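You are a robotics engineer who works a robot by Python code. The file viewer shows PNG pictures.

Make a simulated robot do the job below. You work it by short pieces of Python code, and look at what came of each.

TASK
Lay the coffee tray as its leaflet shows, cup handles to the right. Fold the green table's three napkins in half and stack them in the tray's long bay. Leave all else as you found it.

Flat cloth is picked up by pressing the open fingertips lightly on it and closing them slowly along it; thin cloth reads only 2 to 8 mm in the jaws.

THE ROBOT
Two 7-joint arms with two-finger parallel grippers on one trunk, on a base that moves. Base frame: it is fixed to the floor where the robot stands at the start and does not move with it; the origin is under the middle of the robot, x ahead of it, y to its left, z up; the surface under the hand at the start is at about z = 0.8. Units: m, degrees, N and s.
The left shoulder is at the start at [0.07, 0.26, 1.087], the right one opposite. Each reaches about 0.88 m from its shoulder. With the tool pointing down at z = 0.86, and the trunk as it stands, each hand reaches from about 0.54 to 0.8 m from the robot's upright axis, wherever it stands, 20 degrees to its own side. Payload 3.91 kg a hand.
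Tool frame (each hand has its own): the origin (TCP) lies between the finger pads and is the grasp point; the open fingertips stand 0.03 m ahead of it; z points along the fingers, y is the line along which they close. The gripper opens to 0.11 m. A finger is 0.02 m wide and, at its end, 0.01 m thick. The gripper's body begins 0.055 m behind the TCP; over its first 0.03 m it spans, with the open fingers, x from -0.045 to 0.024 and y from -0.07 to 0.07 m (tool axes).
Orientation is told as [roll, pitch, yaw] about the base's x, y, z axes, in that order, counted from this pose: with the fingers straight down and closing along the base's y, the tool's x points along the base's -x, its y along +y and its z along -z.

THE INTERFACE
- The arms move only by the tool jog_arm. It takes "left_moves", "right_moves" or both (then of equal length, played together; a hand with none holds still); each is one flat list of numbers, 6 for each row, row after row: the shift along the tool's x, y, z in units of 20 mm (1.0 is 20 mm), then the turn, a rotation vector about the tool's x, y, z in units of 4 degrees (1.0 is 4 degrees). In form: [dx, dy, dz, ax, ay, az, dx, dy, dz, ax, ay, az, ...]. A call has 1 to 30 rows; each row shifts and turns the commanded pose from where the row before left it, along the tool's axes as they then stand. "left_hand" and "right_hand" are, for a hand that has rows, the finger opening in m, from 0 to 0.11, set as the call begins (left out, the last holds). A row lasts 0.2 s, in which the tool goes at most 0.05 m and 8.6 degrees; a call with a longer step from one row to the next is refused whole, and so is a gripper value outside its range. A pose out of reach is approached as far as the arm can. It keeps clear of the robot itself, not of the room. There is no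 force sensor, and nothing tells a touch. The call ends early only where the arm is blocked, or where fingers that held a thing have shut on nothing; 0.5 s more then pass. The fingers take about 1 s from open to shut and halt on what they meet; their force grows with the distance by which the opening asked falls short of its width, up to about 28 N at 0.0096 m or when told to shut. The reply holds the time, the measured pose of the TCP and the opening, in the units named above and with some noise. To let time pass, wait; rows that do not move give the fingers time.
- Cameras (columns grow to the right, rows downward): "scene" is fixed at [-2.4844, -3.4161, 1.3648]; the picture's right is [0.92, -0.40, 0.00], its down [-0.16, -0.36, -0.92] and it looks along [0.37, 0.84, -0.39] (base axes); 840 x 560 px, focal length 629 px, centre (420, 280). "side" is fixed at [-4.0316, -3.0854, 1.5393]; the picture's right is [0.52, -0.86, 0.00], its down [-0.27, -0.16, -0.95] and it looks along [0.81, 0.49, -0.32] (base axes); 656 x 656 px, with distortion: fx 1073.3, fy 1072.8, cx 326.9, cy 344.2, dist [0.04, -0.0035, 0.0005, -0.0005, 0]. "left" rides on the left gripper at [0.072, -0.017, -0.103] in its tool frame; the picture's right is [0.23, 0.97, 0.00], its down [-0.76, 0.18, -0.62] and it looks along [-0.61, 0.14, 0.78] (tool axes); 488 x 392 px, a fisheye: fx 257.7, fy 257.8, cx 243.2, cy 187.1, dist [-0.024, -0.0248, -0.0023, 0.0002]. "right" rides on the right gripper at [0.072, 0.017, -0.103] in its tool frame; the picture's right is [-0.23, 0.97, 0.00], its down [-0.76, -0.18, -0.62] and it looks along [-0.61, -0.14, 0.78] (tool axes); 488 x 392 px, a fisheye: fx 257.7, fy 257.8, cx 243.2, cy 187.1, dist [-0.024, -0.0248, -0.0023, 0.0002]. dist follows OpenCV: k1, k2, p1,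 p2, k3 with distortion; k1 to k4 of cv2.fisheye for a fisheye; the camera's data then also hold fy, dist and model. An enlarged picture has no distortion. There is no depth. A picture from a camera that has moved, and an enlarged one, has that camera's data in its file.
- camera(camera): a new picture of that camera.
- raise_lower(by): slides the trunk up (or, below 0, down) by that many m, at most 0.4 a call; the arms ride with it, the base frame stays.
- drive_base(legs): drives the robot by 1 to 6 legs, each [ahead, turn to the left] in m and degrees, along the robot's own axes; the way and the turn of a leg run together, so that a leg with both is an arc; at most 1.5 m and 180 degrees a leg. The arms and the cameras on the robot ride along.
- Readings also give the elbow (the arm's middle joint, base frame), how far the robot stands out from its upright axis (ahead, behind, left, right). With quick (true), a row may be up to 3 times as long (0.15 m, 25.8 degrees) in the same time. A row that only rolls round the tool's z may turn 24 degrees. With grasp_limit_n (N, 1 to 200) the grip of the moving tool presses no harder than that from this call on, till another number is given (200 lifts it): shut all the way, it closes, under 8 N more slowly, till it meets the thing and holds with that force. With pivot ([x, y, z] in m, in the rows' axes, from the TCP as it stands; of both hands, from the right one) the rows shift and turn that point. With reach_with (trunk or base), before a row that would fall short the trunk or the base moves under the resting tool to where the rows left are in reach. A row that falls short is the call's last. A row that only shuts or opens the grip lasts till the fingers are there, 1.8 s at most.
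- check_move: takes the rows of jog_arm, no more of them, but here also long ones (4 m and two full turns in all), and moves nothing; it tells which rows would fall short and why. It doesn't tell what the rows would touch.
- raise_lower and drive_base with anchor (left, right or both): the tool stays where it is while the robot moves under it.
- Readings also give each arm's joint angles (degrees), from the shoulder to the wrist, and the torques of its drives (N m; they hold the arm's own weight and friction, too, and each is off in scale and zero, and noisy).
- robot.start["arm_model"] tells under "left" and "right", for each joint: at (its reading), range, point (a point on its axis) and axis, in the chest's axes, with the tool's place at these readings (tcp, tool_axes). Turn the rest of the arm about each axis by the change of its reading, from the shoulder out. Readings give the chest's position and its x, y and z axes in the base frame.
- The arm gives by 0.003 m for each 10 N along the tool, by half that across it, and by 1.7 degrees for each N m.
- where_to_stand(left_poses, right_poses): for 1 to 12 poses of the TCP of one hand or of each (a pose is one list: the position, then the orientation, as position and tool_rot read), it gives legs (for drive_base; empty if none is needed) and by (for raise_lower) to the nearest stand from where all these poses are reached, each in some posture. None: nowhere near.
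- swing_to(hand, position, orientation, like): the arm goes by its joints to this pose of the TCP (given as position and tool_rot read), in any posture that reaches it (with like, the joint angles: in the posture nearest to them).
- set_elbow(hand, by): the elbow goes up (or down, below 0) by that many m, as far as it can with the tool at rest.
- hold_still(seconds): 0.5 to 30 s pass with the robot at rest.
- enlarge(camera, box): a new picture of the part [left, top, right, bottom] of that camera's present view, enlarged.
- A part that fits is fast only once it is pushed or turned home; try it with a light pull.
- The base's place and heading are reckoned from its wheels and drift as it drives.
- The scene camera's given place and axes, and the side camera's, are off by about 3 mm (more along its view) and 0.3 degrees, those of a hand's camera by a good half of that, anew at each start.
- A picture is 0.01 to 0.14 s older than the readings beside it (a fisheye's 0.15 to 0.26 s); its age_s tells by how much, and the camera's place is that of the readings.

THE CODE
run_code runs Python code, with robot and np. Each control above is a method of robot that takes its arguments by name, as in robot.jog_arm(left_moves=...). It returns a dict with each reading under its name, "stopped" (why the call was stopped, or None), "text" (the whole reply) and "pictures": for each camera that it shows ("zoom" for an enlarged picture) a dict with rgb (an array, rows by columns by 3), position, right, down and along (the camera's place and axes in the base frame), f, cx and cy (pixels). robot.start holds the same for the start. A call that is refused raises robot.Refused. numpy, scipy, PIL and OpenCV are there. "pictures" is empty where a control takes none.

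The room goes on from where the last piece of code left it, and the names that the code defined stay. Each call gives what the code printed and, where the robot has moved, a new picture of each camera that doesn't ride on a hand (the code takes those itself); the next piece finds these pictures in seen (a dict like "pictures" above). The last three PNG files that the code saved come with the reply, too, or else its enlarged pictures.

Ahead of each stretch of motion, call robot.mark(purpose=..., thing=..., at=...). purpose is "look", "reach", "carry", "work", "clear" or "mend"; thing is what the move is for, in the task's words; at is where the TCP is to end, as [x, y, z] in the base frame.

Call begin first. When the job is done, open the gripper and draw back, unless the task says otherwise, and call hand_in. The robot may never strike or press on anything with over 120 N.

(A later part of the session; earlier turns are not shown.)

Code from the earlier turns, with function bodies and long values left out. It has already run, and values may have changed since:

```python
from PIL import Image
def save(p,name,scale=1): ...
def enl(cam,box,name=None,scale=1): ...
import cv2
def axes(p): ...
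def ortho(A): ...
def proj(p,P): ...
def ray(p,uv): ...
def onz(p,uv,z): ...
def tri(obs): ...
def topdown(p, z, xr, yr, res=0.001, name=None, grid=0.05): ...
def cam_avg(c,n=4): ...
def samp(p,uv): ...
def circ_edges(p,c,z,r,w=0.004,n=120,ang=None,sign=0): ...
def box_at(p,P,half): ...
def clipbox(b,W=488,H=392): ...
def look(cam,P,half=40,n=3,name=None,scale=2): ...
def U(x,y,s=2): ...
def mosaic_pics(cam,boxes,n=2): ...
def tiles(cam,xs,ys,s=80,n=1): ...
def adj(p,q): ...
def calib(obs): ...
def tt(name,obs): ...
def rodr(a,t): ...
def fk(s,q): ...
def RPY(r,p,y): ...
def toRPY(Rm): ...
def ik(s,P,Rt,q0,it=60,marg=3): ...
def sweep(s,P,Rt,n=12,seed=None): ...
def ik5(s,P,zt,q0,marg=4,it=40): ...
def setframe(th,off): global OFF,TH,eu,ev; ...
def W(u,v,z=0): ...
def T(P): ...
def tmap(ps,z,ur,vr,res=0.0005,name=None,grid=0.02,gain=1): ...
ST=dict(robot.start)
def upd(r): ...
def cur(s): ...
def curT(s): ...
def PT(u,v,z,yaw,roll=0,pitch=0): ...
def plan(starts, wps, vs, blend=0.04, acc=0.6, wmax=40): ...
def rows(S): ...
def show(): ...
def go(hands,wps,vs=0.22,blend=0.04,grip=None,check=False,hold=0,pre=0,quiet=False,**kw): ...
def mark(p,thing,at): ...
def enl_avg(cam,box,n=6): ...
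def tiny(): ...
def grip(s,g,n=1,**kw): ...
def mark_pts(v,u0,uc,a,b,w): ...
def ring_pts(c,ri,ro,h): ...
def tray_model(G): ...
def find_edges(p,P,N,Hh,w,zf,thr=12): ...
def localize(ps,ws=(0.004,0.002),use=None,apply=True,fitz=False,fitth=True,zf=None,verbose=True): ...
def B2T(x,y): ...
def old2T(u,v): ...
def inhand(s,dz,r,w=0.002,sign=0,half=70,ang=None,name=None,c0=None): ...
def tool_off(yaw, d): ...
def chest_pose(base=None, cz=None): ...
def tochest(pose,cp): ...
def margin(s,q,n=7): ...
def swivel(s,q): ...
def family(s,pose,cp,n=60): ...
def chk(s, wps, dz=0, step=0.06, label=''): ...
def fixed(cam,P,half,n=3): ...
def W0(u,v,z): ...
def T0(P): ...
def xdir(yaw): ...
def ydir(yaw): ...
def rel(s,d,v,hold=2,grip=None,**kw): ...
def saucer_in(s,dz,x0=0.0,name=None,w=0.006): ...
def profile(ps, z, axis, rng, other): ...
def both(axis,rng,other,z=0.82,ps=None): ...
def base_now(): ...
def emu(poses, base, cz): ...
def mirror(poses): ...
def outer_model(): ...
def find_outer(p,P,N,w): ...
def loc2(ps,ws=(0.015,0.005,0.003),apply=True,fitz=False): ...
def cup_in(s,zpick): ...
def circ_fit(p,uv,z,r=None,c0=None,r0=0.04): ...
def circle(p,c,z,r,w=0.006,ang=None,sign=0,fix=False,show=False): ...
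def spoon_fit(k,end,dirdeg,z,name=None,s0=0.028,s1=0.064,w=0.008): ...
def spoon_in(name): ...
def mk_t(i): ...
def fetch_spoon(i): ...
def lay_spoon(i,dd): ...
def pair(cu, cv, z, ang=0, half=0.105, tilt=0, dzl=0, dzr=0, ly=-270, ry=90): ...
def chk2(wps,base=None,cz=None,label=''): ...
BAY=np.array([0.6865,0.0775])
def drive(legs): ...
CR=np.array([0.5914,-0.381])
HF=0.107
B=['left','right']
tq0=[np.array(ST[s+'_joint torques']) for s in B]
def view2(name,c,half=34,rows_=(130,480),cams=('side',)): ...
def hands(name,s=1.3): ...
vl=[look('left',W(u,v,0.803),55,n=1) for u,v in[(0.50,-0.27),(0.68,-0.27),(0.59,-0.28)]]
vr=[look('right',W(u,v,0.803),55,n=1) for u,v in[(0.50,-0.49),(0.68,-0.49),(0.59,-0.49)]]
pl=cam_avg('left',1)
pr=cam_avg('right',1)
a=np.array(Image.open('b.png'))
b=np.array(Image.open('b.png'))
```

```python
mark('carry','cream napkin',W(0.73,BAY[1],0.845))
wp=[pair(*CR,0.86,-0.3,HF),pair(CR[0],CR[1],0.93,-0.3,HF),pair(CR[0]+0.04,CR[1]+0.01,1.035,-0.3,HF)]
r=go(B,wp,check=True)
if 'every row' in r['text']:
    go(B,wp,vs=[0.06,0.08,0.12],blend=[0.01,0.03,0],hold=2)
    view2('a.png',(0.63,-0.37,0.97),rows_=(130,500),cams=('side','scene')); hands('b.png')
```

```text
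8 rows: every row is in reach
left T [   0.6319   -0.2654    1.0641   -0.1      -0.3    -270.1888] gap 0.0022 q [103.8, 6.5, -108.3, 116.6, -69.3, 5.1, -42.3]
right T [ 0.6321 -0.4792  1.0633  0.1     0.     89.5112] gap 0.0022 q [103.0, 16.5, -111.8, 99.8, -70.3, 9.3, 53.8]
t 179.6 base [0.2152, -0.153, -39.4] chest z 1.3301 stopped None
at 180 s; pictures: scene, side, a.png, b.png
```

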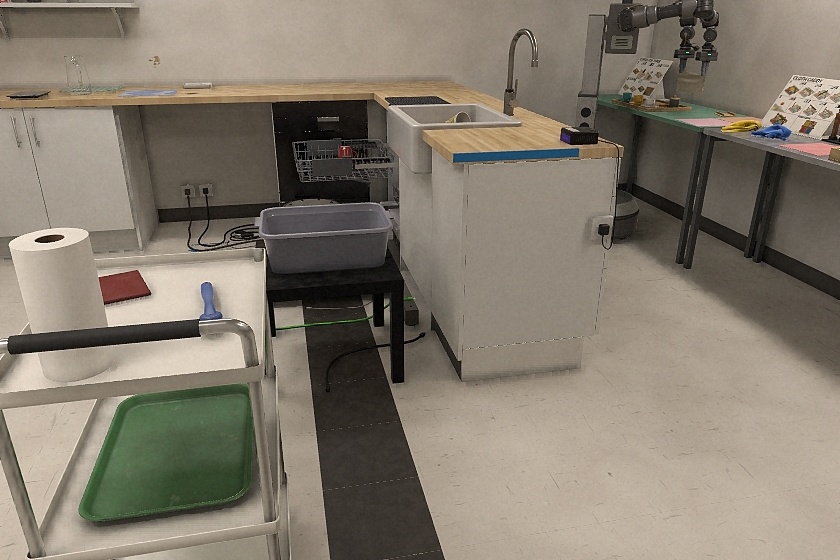

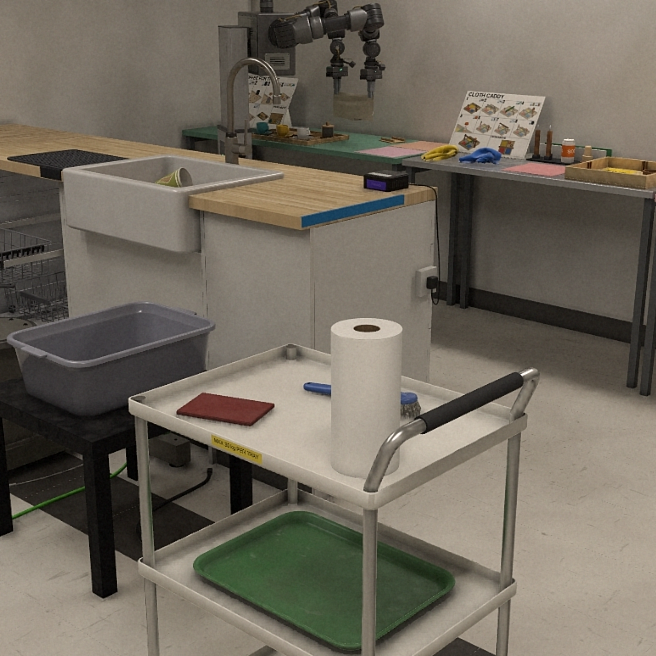

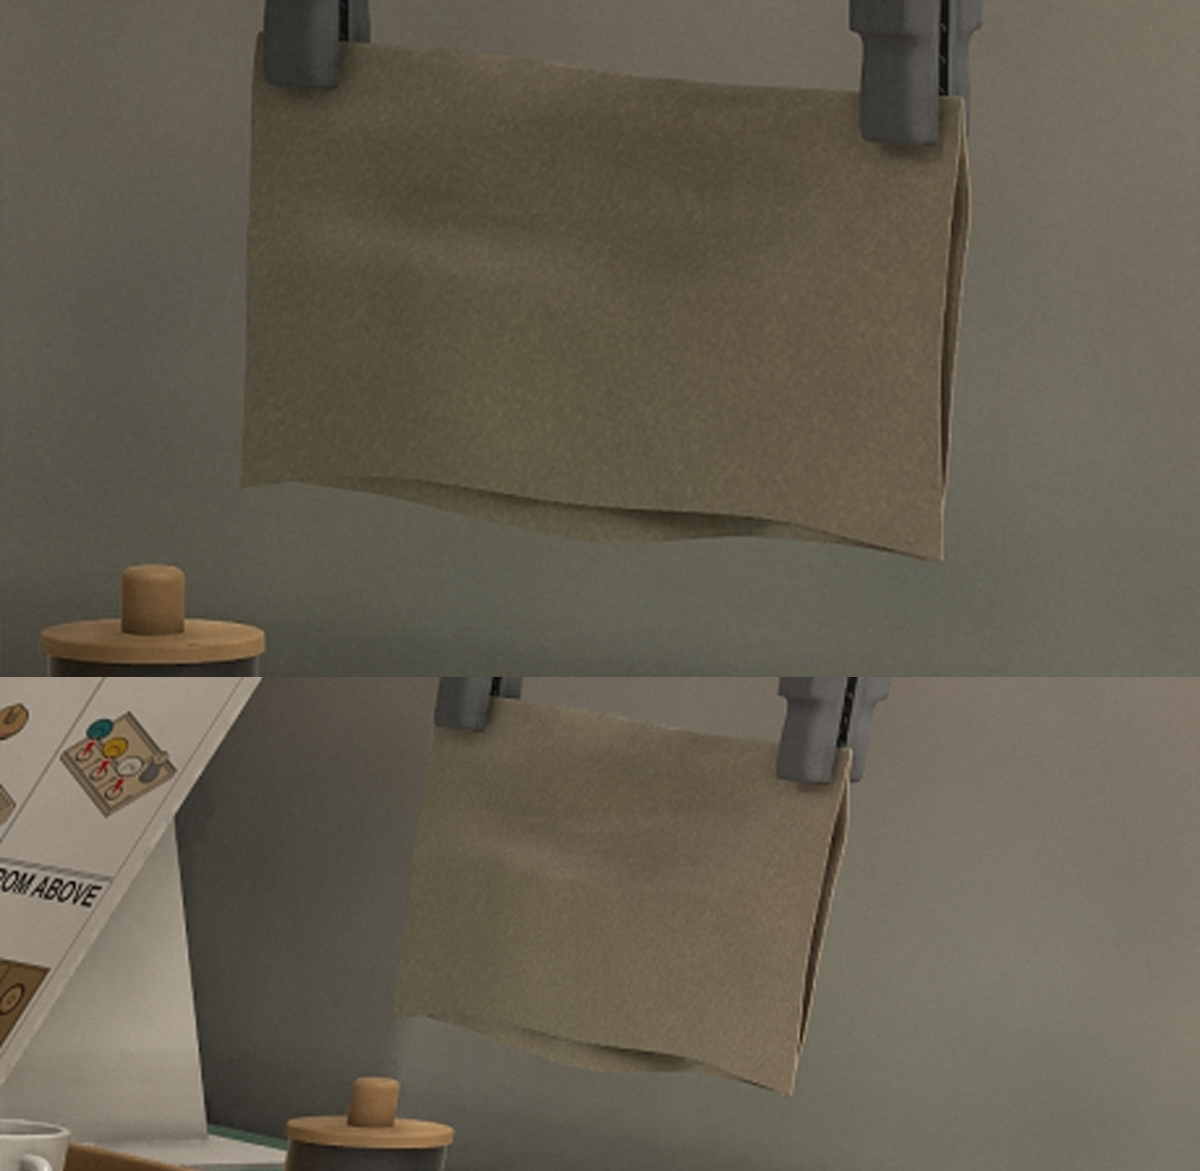

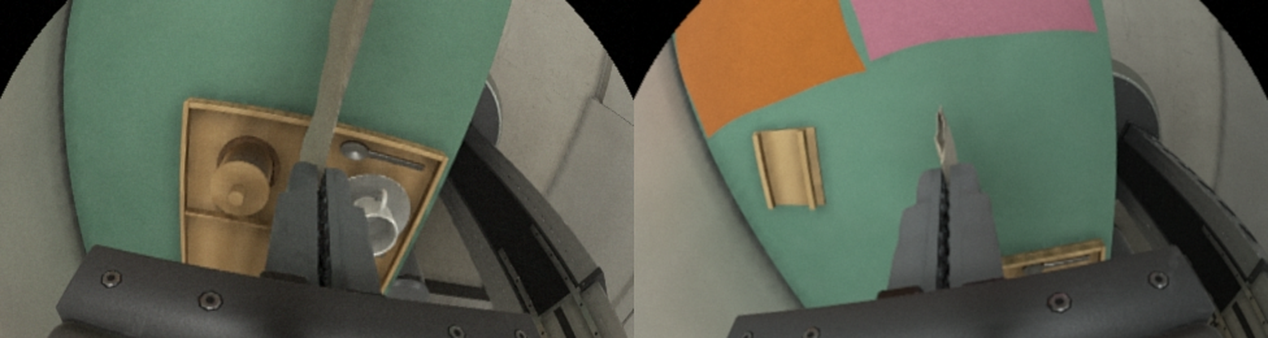

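```python
def pair_now():
    l=curT('left'); r=curT('right'); tips=[]
    for s in B: c=cur(s); tips.append(T(c[:3]+RPY(*c[3:])[:,2]*0.03))
    d=tips[0]-tips[1]; return np.r_[(tips[0]+tips[1])/2,np.degrees(np.arctan2(-d[0],d[1])),np.linalg.norm(d[:2])/2]
def pair_path(keys,half,n=6):
    # keys: (u,v,z,ang,tilt); subdivide so that the spacing is kept while the pair turns
    a=np.r_[pair_now()[:4],cur_tilt()]; out=[]
    for k in keys:
        k=np.array(k,float); m=max(1,int(np.ceil(abs(k[3]-a[3])/8)))
        for j in range(1,m+1):
            x=a+(k-a)*j/m; out.append(pair(x[0],x[1],x[2],x[3],half,x[4]))
        a=k
    return out
def cur_tilt(): return float(np.mean([cur(s)[3] for s in B]))
drive([[0.0,42]]); print(base_now(),pair_now(),ST['left_finger_gap'],ST['right_finger_gap'])
for tl in(25,15):
    wp=pair_path([(0.64,BAY[1],1.02,0,0),(0.618,BAY[1],0.95,0,0),(0.618,BAY[1],0.92,0,0),(0.733,BAY[1],0.818,0,tl),(0.76,BAY[1],0.86,0,tl)],HF)
    chk2(wp,label='tilt %d'%tl)
hands('b.png')
```

```text
(np.float64(0.24399161837860178), np.float64(-0.11087026484152376), np.float64(12.415137362645302)) [ 0.7071 -0.0482  1.0333 41.5213  0.1067] 0.0022 0.0022
tilt 25 [1, 2, 3, 4, 5, 6, 7, 8, 9, 10] left hand would fall short: row 9, 10 (row 9: joint 3 at its end (1 is at the shoulder); short by 0.007 m and 1.0 degrees; another posture of the arm reaches the last pose; with reach_with the robot looks for a place from which the rows are in reach)
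tilt 15 [1, 2, 3, 4, 5, 6, 7, 8, 9, 10] every row is in reach
at 183 s; pictures: scene, side, b.png
```

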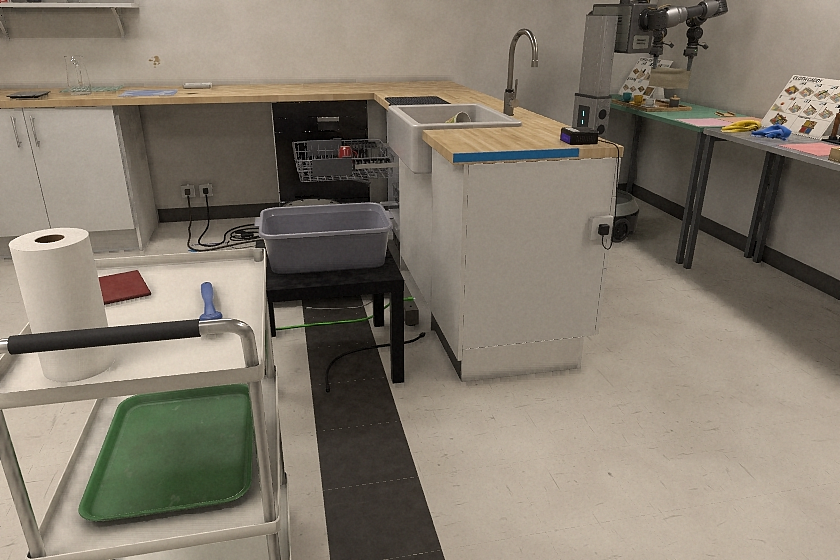

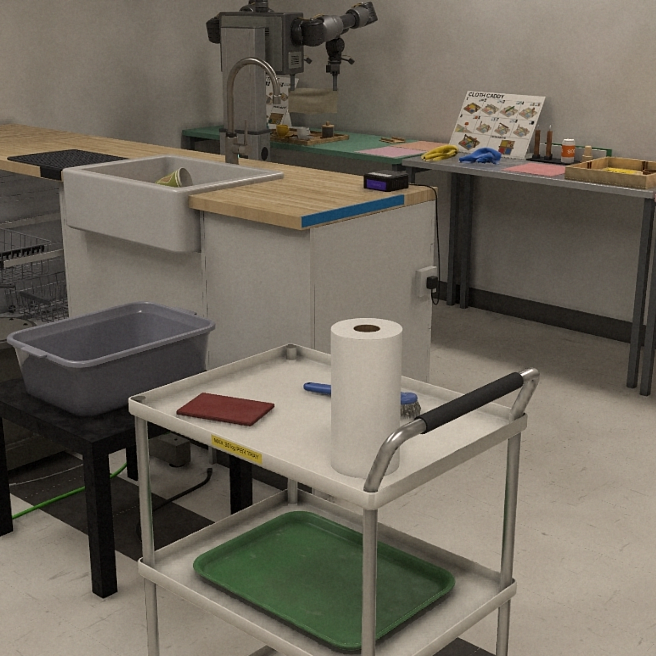

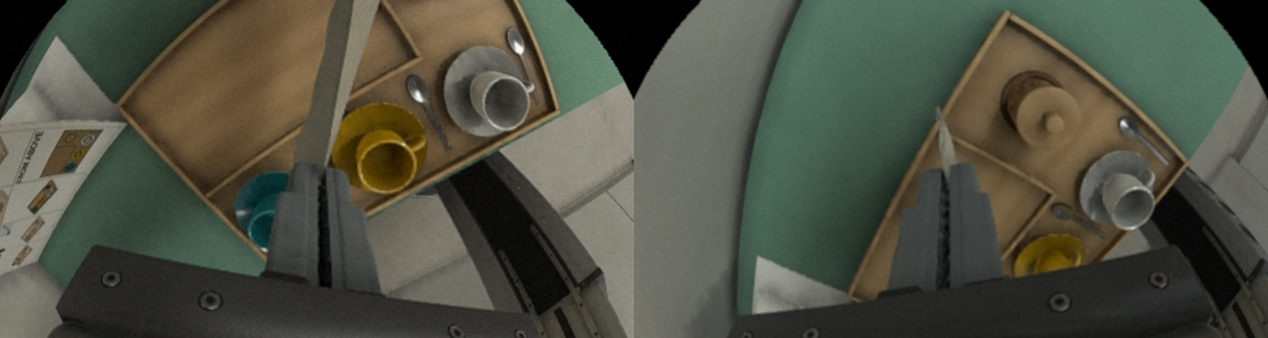

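```python
wp=pair_path([(0.66,0.04,1.02,10,0),(0.635,BAY[1],0.99,0,0),(0.628,BAY[1],0.95,0,0)],HF)
r=go(B,wp,check=True)
if 'every row' in r['text']:
    go(B,wp,vs=0.13,blend=0.03,hold=3)
    def relocate(apply=True):
        vl=[look('left',W(u,v,0.81),50,n=1) for u,v in[(0.76,0.2),(0.68,0.225),(0.52,0.225),(0.47,0.15),(0.77,0.1)]]
        vr=[look('right',W(u,v,0.81),50,n=1) for u,v in[(0.77,-0.05),(0.77,0.04),(0.47,-0.05),(0.74,-0.2),(0.5,-0.2)]]
        loc2(vl,apply=False); loc2(vr,apply=False); loc2(vl+vr,apply=apply); return vl,vr
    vl,vr=relocate(); print(pair_now())
    tmap(vl+[cam_avg('left',1)],0.82,(0.56,0.80),(0.06,0.26),res=0.0005,name='b.png',grid=0.02); a=np.array(Image.open('b.png'))
    tmap(vr+[cam_avg('right',1)],0.821,(0.56,0.80),(-0.14,0.06),res=0.0005,name='b.png',grid=0.02); b=np.array(Image.open('b.png'))
    Image.fromarray(np.hstack([a,b])).save('b.png')
    view2('a.png',(0.66,0.077,0.87),half=40,rows_=(160,500))
```

```text
9 rows: every row is in reach
left T [   0.6283    0.1838    0.9801    0.1       0.     -269.8888] gap 0.0022 q [97.0, 27.4, -120.9, 117.4, -62.4, -6.6, -105.6]
right T [ 0.6283 -0.0298  0.9798 -0.1    -0.1    90.1112] gap 0.0022 q [93.8, -3.4, -113.8, 108.1, -65.9, -3.7, 122.3]
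t 187.6 base [0.2154, -0.1504, 2.2] chest z 1.331 stopped None
loc2: shift [ 0.0037 -0.0047] dth -0.64 dz 0.0000 n_u 40 n_v 41 med 0.00015
loc2: shift [ 0.0026 -0.0024] dth -0.71 dz 0.0000 n_u 53 n_v 14 med 0.00011
loc2: shift [ 0.0025 -0.0046] dth -0.69 dz 0.0000 n_u 96 n_v 52 med 0.00017
[0.6248 0.0817 0.95   0.7183 0.1068]
at 188 s; pictures: scene, side, b.png, a.png
```

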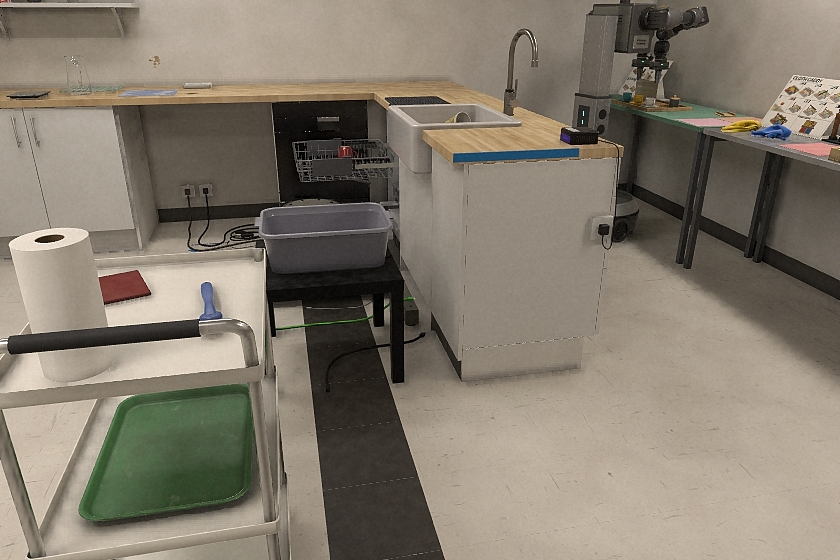

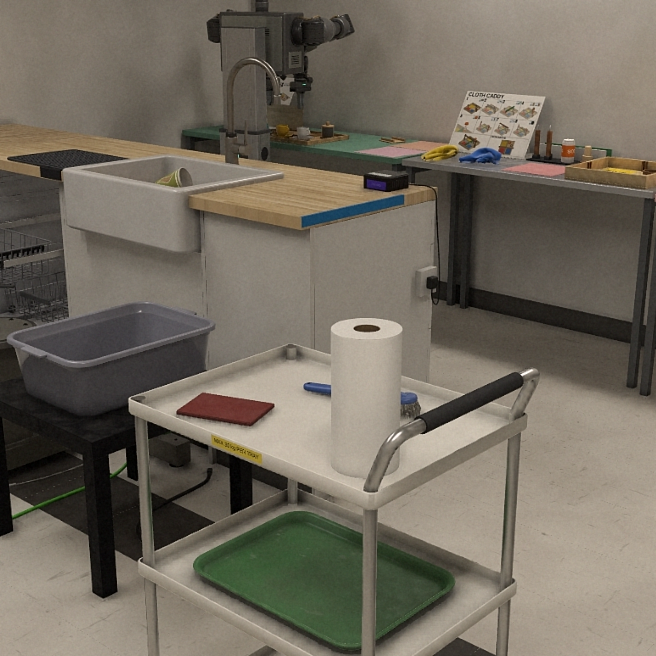

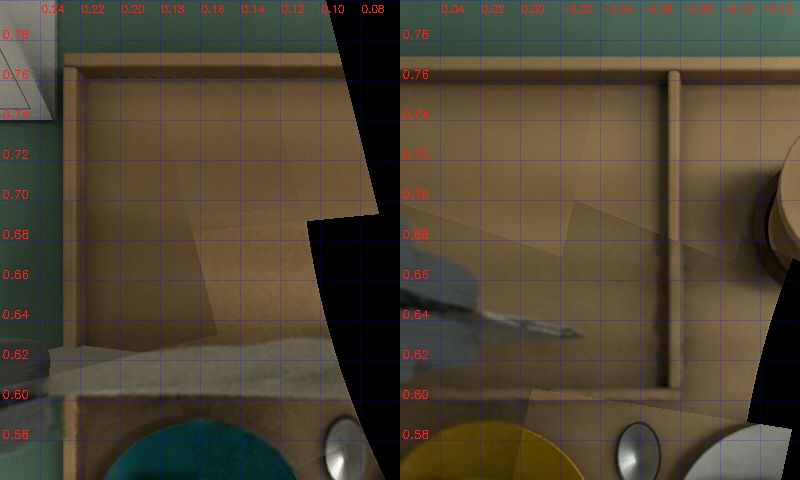

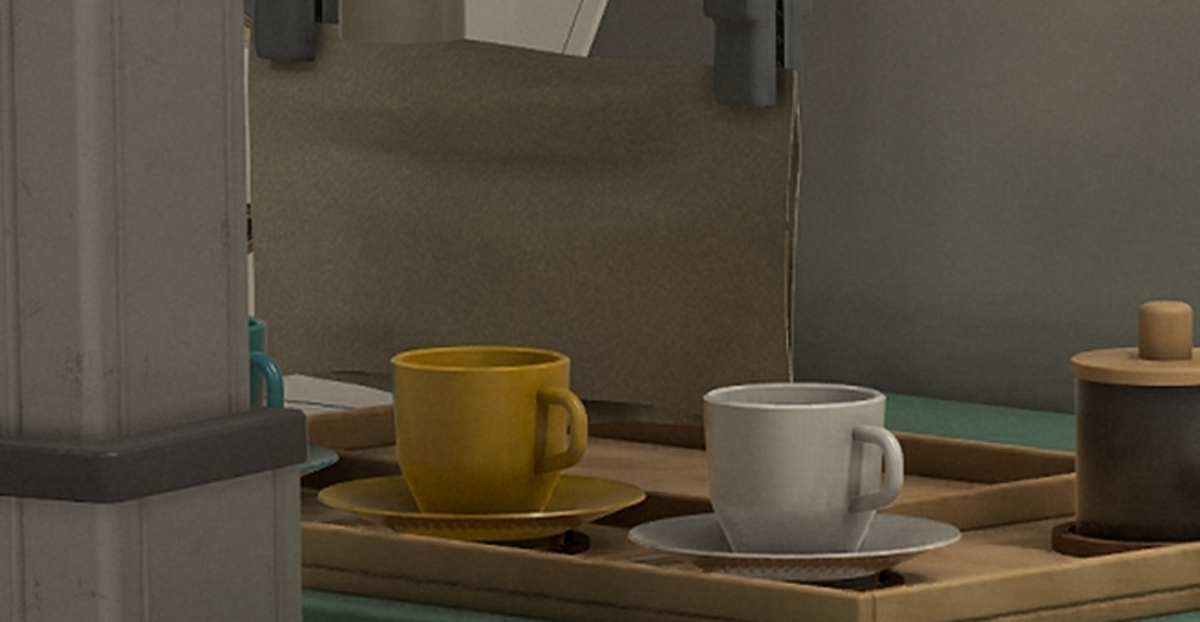

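```python
BV=0.0772
def lay_keys(zf,tl=15,du=0,L=0.113):
    h=zf+L
    return [(0.613+du,BV,h+0.014,0,0),(0.617+du,BV,h,0,0),(0.646+du,BV,h-0.0155,0,2),(0.724+du,BV,zf+0.020,0,tl*0.9),(0.734+du,BV,zf+0.009,0,tl)]
wp=pair_path(lay_keys(0.8085),HF)
r=go(B,wp,check=True)
if 'every row' in r['text']:
    mark('work','cream napkin',W(0.742,BV,0.846))
    go(B,wp,vs=[0.05,0.05,0.06,0.07,0.04],blend=[0.006,0.008,0.015,0.005,0],hold=2)
    def bay_views(n1='a.png',n2='b.png',z=0.812):
        vl=[look('left',W(u,v,0.812),70,n=1) for u,v in[(0.64,0.18),(0.72,0.16),(0.64,0.11)]]; vr=[look('right',W(u,v,0.812),70,n=1) for u,v in[(0.64,-0.03),(0.72,-0.04),(0.64,0.04)]]
        tmap(vl+[cam_avg('left',1)],z,(0.58,0.80),(0.06,0.25),res=0.0004,name=n2,grid=0.02); a=np.array(Image.open(n2))
        tmap(vr+[cam_avg('right',1)],z+0.001,(0.58,0.80),(-0.10,0.06),res=0.0004,name=n2,grid=0.02); b=np.array(Image.open(n2))
        Image.fromarray(np.hstack([a,b])).save(n2)
        view2(n1,(0.69,0.06,0.83),half=30,rows_=(200,420),cams=('side','scene'))
    bay_views()
```

```text
7 rows: every row is in reach
left T [   0.7415    0.1837    0.8469   15.        0.     -270.0992] gap 0.0022 q [78.5, 2.8, -128.5, 49.8, -63.7, 24.0, -141.1]
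right T [ 0.7418 -0.0303  0.8467 15.3     0.1    89.8008] gap 0.0022 q [78.7, -5.8, -126.6, 57.8, -55.8, 23.0, 82.6]
t 192.7 base [0.2154, -0.1504, 2.2] chest z 1.3302 stopped None
at 193 s; pictures: scene, side, b.png, a.png
```

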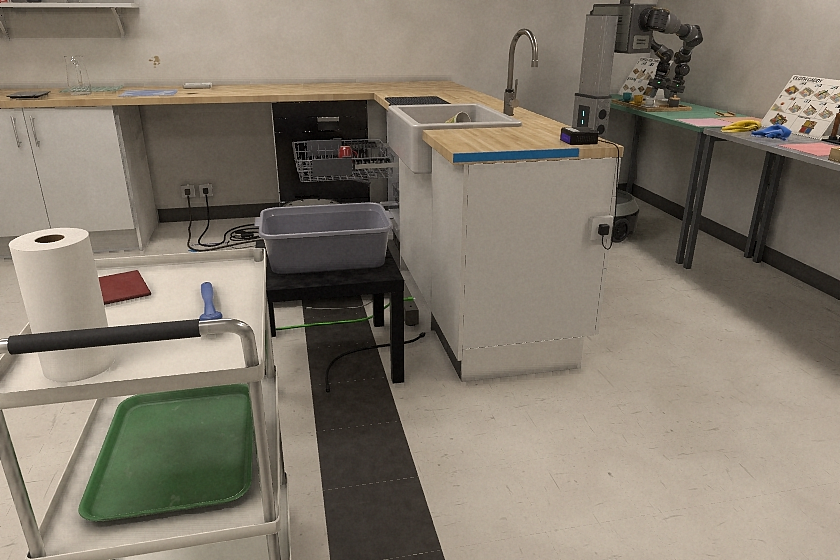

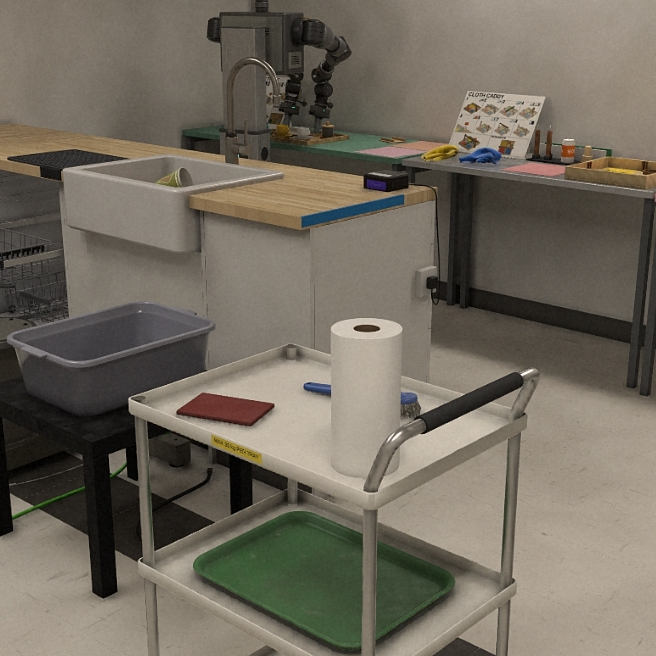

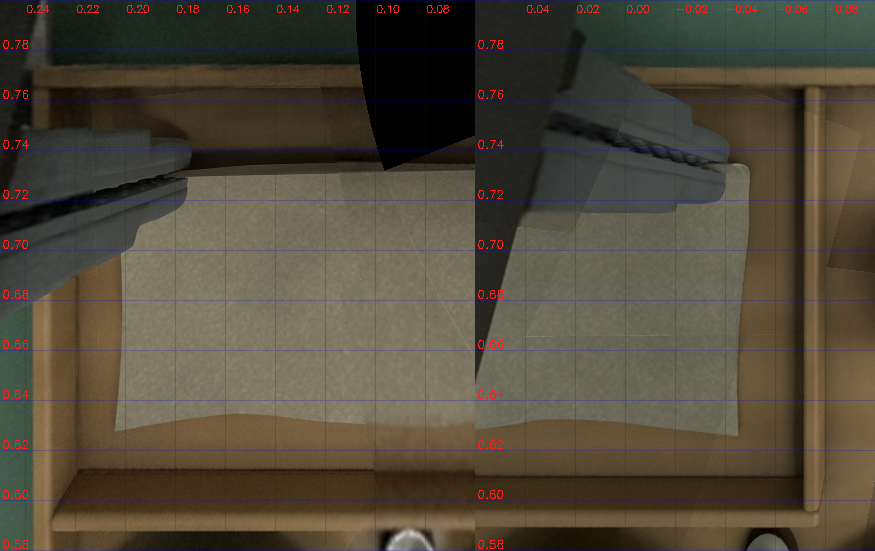

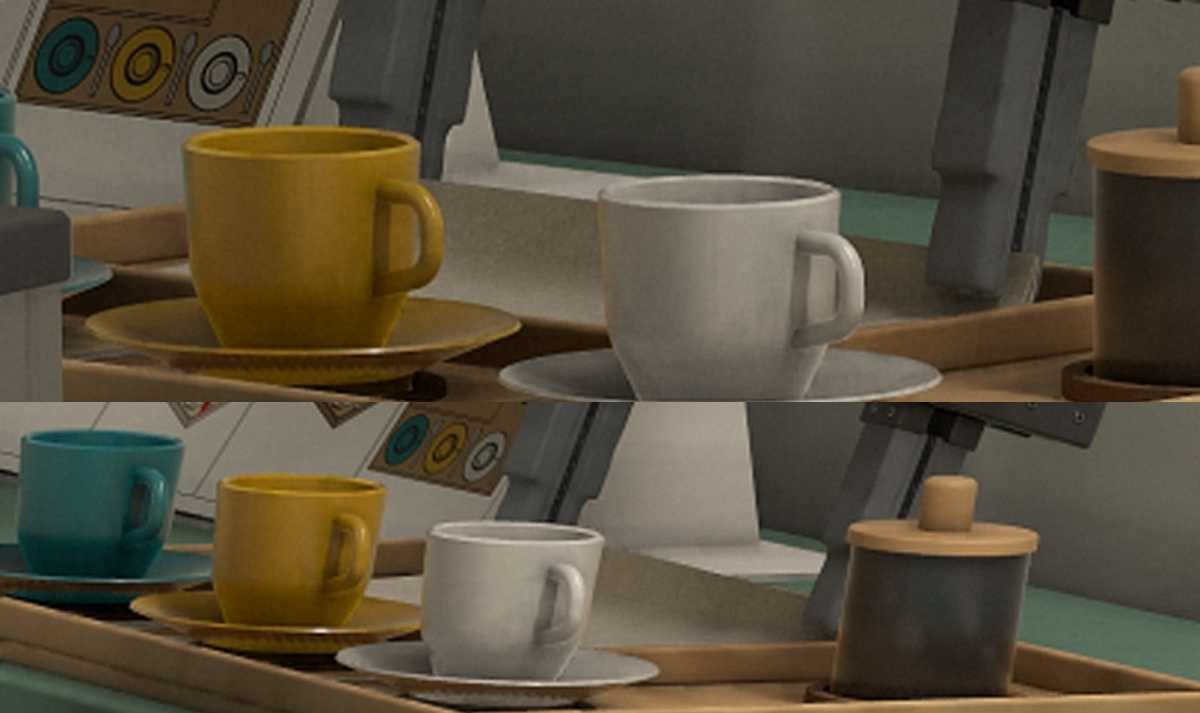

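```python
mark('clear','cream napkin',W(0.75,BV,0.93))
grip(B,0.022)
hands('c.png')
wp=pair_path([(0.739,BV,0.828,0,15),(0.748,BV,0.85,0,12),(0.72,BV,0.92,0,0)],HF)
r=go(B,wp,check=True)
if 'every row' in r['text']:
    go(B,wp,vs=[0.04,0.08,0.14],blend=[0.005,0.015,0],hold=2)
    bay_views()
```

```text
gap [0.0221, 0.0221] t 193.4 None
5 rows: every row is in reach
left T [   0.7192    0.1846    0.9502   -0.2      -0.1    -270.1992] gap 0.0221 q [91.1, 20.4, -117.2, 92.0, -63.1, 0.0, -121.9]
right T [ 0.7189 -0.0303  0.9504 -0.2    -0.2    90.0008] gap 0.0221 q [92.1, 0.2, -118.7, 91.2, -61.1, 1.3, 104.0]
t 195.7 base [0.2155, -0.1504, 2.2] chest z 1.3294 stopped None
at 196 s; pictures: scene, side, c.png, b.png, a.png
```

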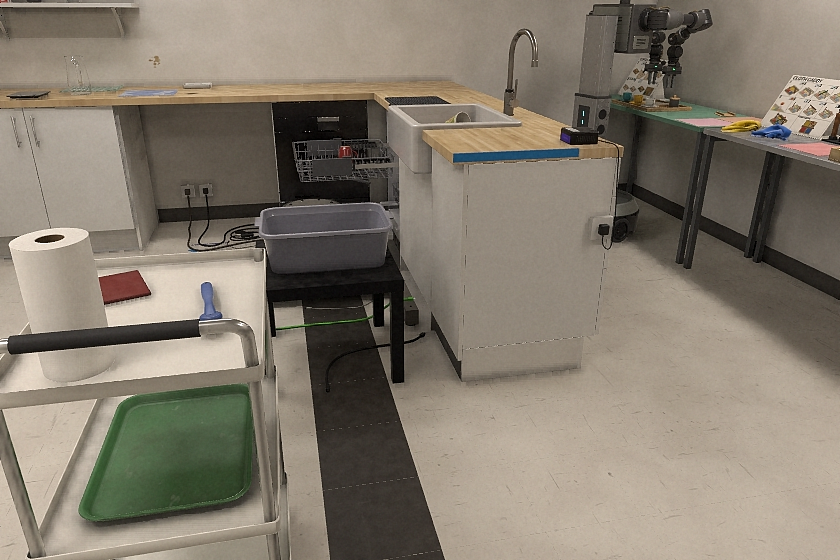

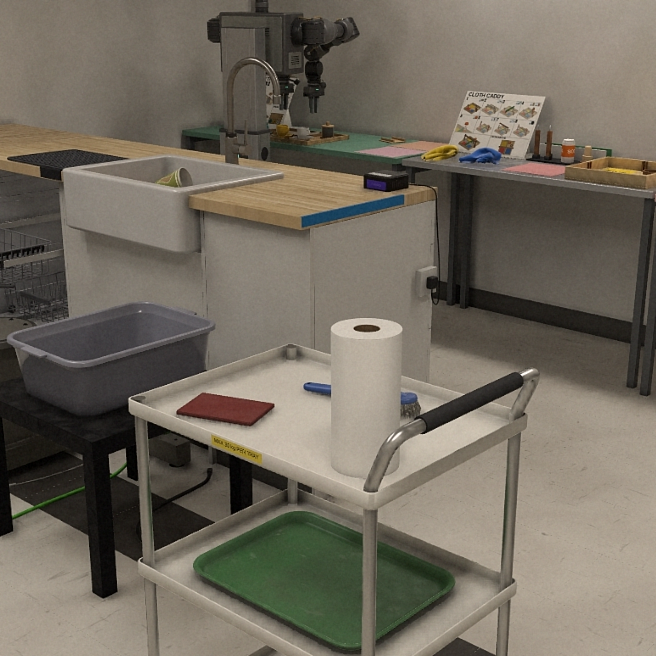

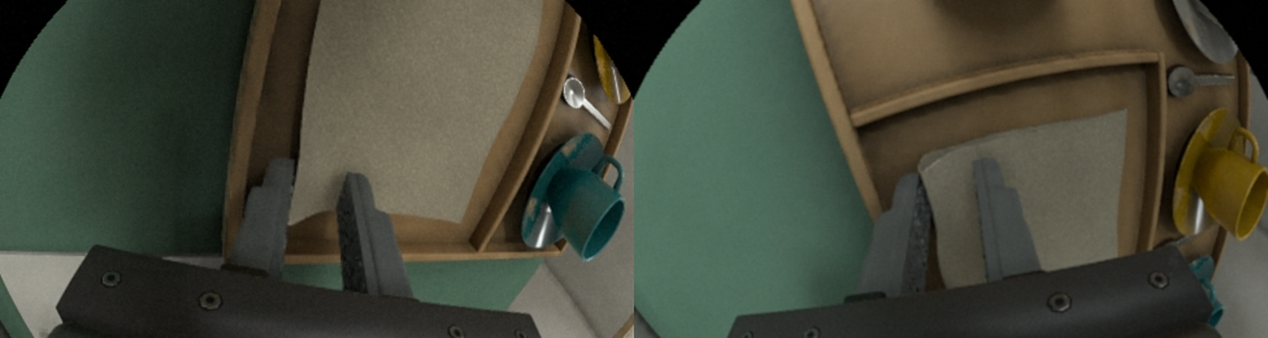

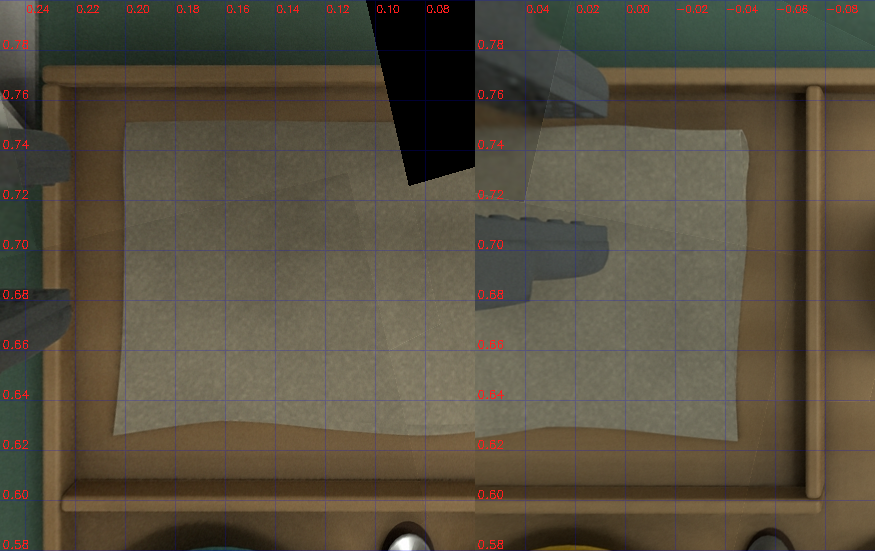

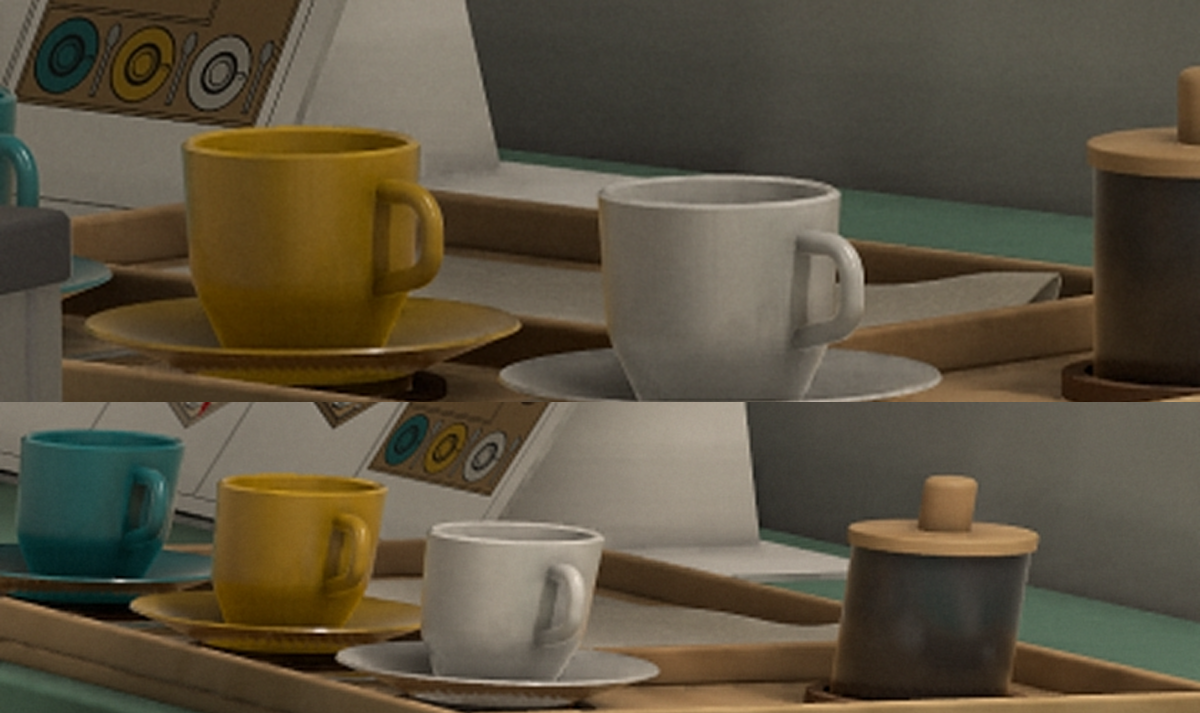

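```python
PK=np.array([0.577,-0.650]); OR=np.array([0.842,-0.652])
def q2(wps,base,cz):
    L=emu([w[:6] for w in wps],base,cz); R=emu([w[6:] for w in wps],base,cz)
    pts=[np.r_[cur('left'),cur('right')]]+[np.r_[a,b] for a,b in zip(L,R)]; S=[pts[0]]
    for a,b in zip(pts[:-1],pts[1:]):
        n=int(np.ceil(max(np.abs(b-a)[[3,4,5,9,10,11]].max()/25,1)))
        for k in range(1,n+1): S.append(a+(b-a)*k/n)
    S=np.array(S); t=robot.check_move(left_moves=rows(S[:,:6]),right_moves=rows(S[:,6:]))['text']
    import re
    return 'ok' if 'every row' in t else ' | '.join(re.findall(r'(\w+) hand would fall short',t)+re.findall(r'\((row \d+: [^(;]*)',t)+re.findall(r'short by ([\d.]+)',t))+' of %d'%(len(S)-1)
def carry_pose(N,psi,rad=0.55,z=0.965,rel=0):
    a=np.radians(psi); return pair(N[0]+rad*np.cos(a),N[1]+rad*np.sin(a),z,psi+rel)
for N in((0.29,-0.31),(0.30,-0.28)):
  for cz in(1.33,1.27):
    print(N,cz)
    for psi in(-40,-48): print('  pink',psi,q2([carry_pose(N,psi,0.5),pair(*PK,0.885,-2),pair(*PK,0.80,-2),pair(*PK,0.93,-2),carry_pose(N,psi,0.53,rel=15)],(*N,psi),cz))
    for psi in(-20,-25): print('  orange',psi,q2([carry_pose(N,psi,0.5),pair(*OR,0.885,-1),pair(*OR,0.80,-1),pair(*OR,0.965,-1),carry_pose(N,psi,0.55,rel=10)],(*N,psi),cz))
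    for psi in(22,28):
        for tl in(15,5): print('  bay',psi,tl,q2([carry_pose(N,psi,0.53),pair(0.66,BV,0.96)]+[pair(k[0],k[1],k[2],k[3],HF,k[4]) for k in lay_keys(0.812,tl)]+[pair(0.748,BV,0.85,0,HF,tl*0.8),pair(0.72,BV,0.92)],(*N,psi),cz))
```

```text
(0.29, -0.31) 1.33
  pink -40 ok
  pink -48 ok
  orange -20 left | right | row 3: joint 2, 3 at its end  | row 3: joint 3 at its end  | 0.054 | 0.012 of 5
  orange -25 right | row 3: joint 3 at its end  | 0.084 of 5
  bay 22 15 right | row 6: joint 2 at its end  | 0.03 of 9
  bay 22 5 right | row 6: joint 2 at its end  | 0.008 of 9
  bay 28 15 left | row 7: joint 3 at its end  | 0.006 of 10
  bay 28 5 ok
(0.29, -0.31) 1.27
  pink -40 ok
  pink -48 ok
  orange -20 ok
  orange -25 right | row 3: joint 3 at its end  | 0.022 of 5
  bay 22 15 right | row 7: joint 2 at its end  | 0.011 of 9
  bay 22 5 ok
  bay 28 15 left | row 8: joint 3 at its end  | 0.008 of 10
  bay 28 5 ok
(0.3, -0.28) 1.33
  pink -40 ok
  pink -48 ok
  orange -20 left | right | row 2: joint 2 at its end  | row 3: joint 3 at its end  | 0.02 | 0.011 of 5
  orange -25 left | right | row 3: joint 2, 3 at its end  | row 3: joint 3 at its end  | 0.03 | 0.083 of 5
  bay 22 15 ok
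  bay 22 5 ok
  bay 28 15 left | row 8: joint 3 at its end  | 0.007 of 10
  bay 28 5 ok
(0.3, -0.28) 1.27
  pink -40 ok
  pink -48 ok
  orange -20 left | row 2: joint 2 at its end  | 0.008 of 5
  orange -25 right | row 3: joint 3 at its end  | 0.022 of 5
  bay 22 15 ok
  bay 22 5 ok
  bay 28 15 ok
  bay 28 5 ok
at 196 s; pictures: scene, side
```

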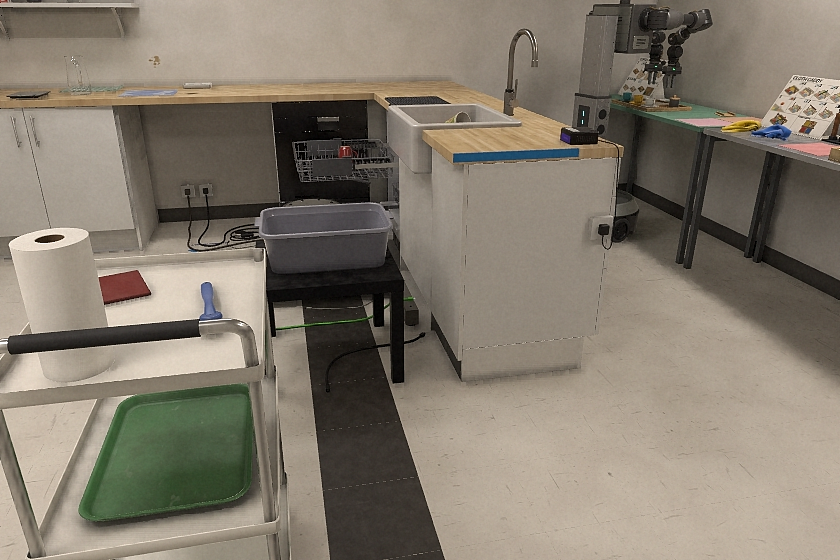

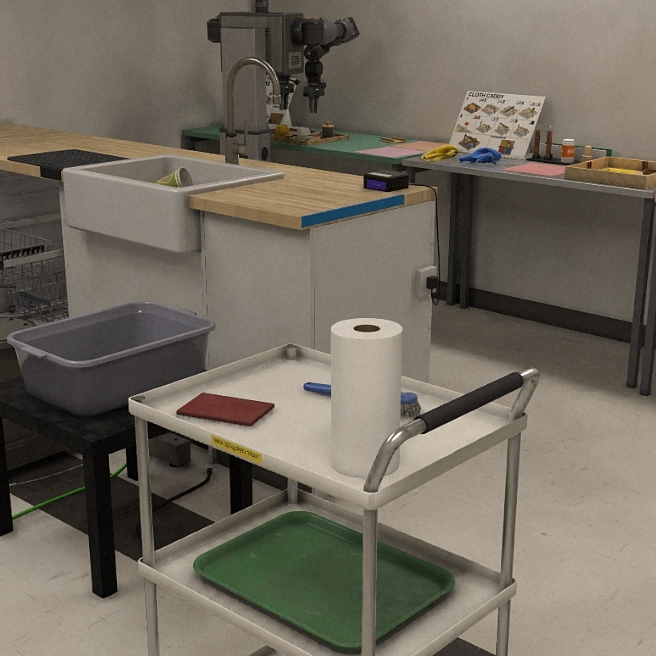

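```python
b0=base_now(); print(b0, ST['stands out'])
a=fixed('side',W0(b0[0]-0.1,b0[1],0.85),55,2); b=fixed('scene',W0(b0[0]-0.1,b0[1],0.85),45,2)
def mark_pts_img(p):
    im=p['rgb'].astype(np.uint8).copy(); ps=np.radians(b0[2])
    for x in(-0.2,-0.1,0,0.1):
        for y,col in((-0.1,(255,0,0)),(0.1,(0,255,0))):
            P=W0(b0[0]+x*np.cos(ps)-y*np.sin(ps),b0[1]+x*np.sin(ps)+y*np.cos(ps),0.87); u,v=proj(p,P); cv2.circle(im,(int(u),int(v)),3,col,-1)
    return im
Image.fromarray(np.hstack([mark_pts_img(a)[48:608],mark_pts_img(b)[:,100:740]])).save('a.png')
```

```text
(np.float64(0.2425562493883721), np.float64(-0.11123297935358853), np.float64(13.09324603175643)) [0.59, 0.28, 0.44, 0.33]
at 196 s; pictures: a.png
```

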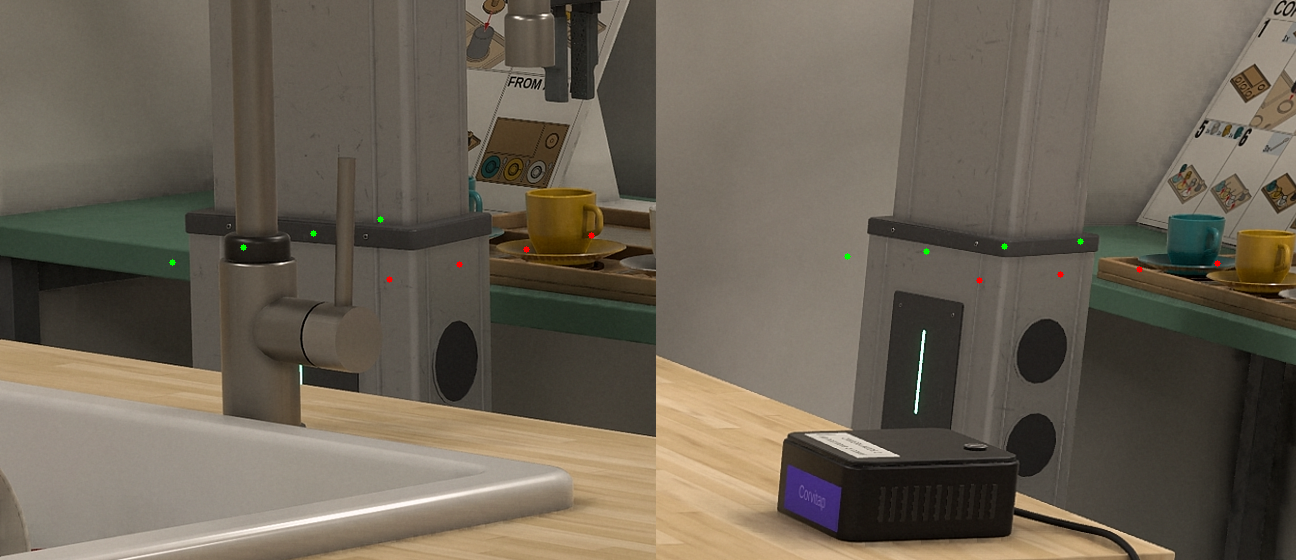

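```python
a=fixed('side',W0(0.8,-0.9,0.92),60,3); b=fixed('scene',W0(0.8,-0.9,0.92),55,3); save(a,'a.png',1.5); save(b,'b.png',1.2); CLa,CLb=a,b
```

```text
at 196 s; pictures: a.png, b.png
```

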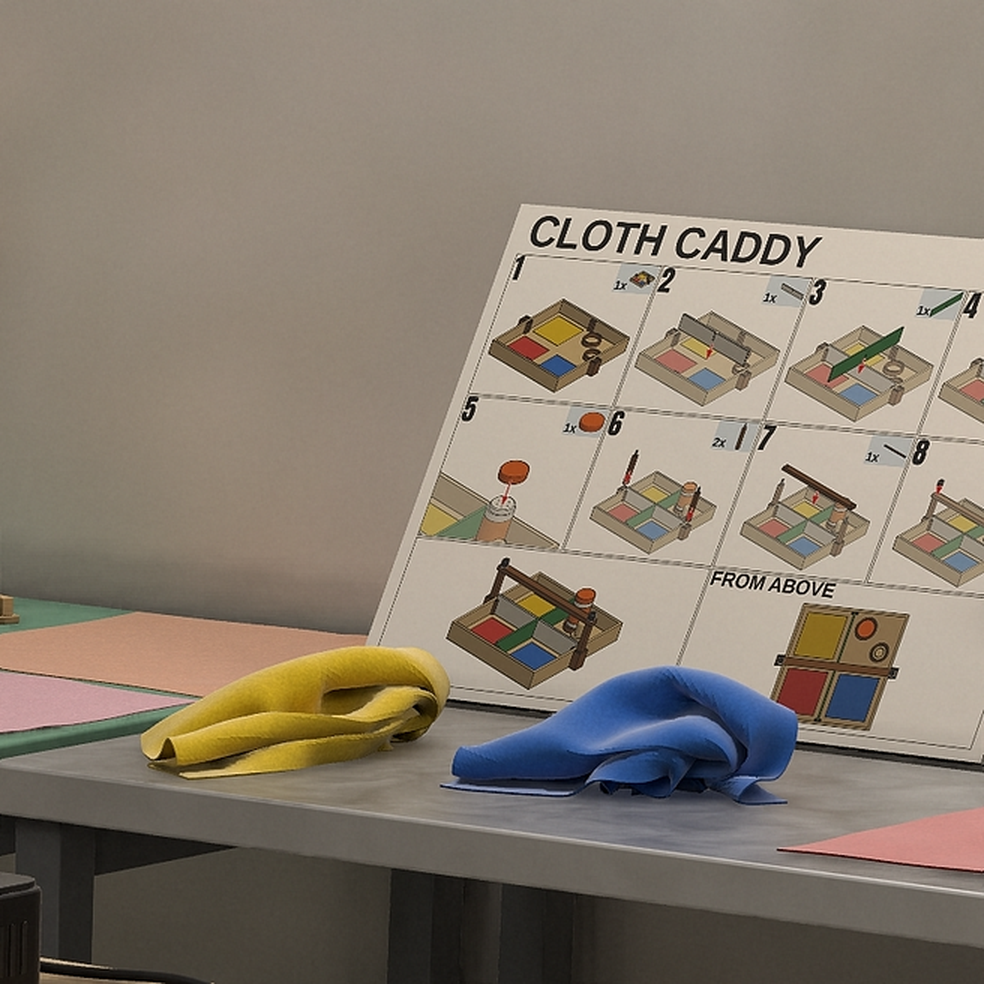

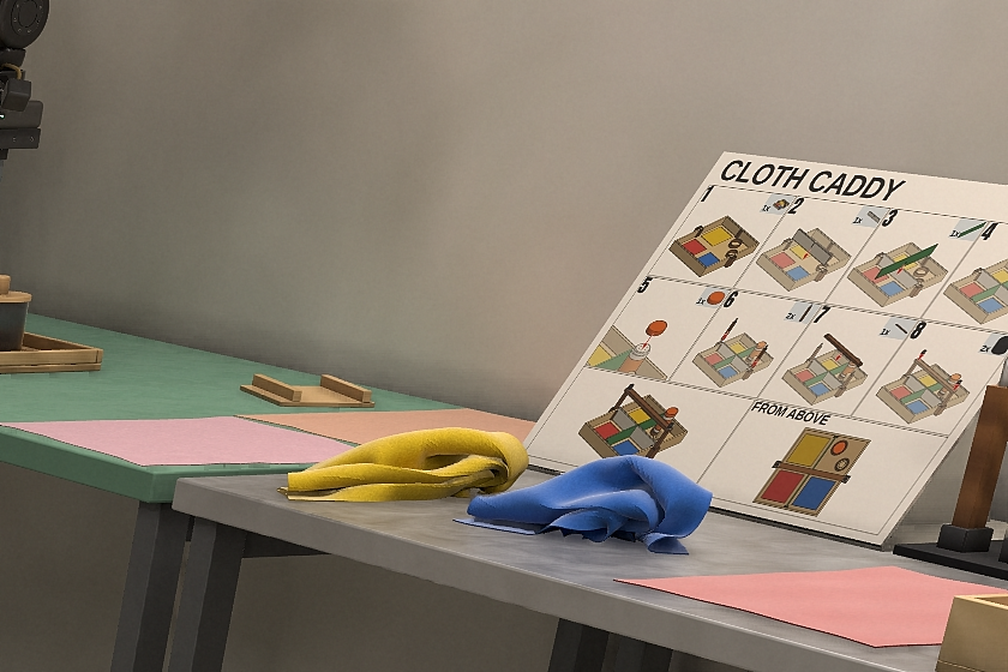

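```python
for nm,pa,pb in(('caddy top left',(521,204),(725,152)),('caddy grid left',(419,540),(607,354)),('yellow top',(385,647),(447,428))):
    X,e=tri([(CLa,U(*pa,1.5)),(CLb,U(*pb,1.2))]); print(nm,T0(X),e)
for N,cz in(((0.335,-0.295),1.33),((0.335,-0.295),1.29)):
    print(N,cz)
    for psi in(-45,): print('  pink',psi,q2([carry_pose(N,psi,0.5),pair(*PK,0.885,-2),pair(*PK,0.80,-2),pair(*PK,0.93,-2),carry_pose(N,psi,0.52,rel=15)],(*N,psi),cz))
    for psi in(-20,-24): print('  orange',psi,q2([carry_pose(N,psi,0.5),pair(*OR,0.885,-1),pair(*OR,0.80,-1),pair(*OR,0.965,-1),carry_pose(N,psi,0.52,rel=10)],(*N,psi),cz))
    for psi in(26,31):
        for tl in(15,): print('  bay',psi,tl,q2([carry_pose(N,psi,0.52),pair(0.66,BV,0.96)]+[pair(k[0],k[1],k[2],k[3],HF,k[4]) for k in lay_keys(0.812,tl)]+[pair(0.748,BV,0.85,0,HF,tl*0.8),pair(0.72,BV,0.92)],(*N,psi),cz))
```

```text
caddy top left [ 0.9287 -0.8218  1.0653] [array([-0. ,  0.3]), array([ 0.1, -0.2])]
caddy grid left [ 0.8705 -0.8009  0.885 ] [array([ 0.5, -8. ]), array([-1.8,  6.5])]
yellow top [ 0.548  -1.0082  0.8691] [array([-0. ,  0.8]), array([ 0.2, -0.7])]
(0.335, -0.295) 1.33
  pink -45 ok
  orange -20 left | row 3: joint 2 at its end  | 0.057 of 5
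  orange -24 ok
  bay 26 15 ok
  bay 31 15 ok
(0.335, -0.295) 1.29
  pink -45 ok
  orange -20 left | row 3: joint 2 at its end  | 0.017 of 5
  orange -24 ok
  bay 26 15 ok
  bay 31 15 ok
at 196 s; pictures: scene, side
```

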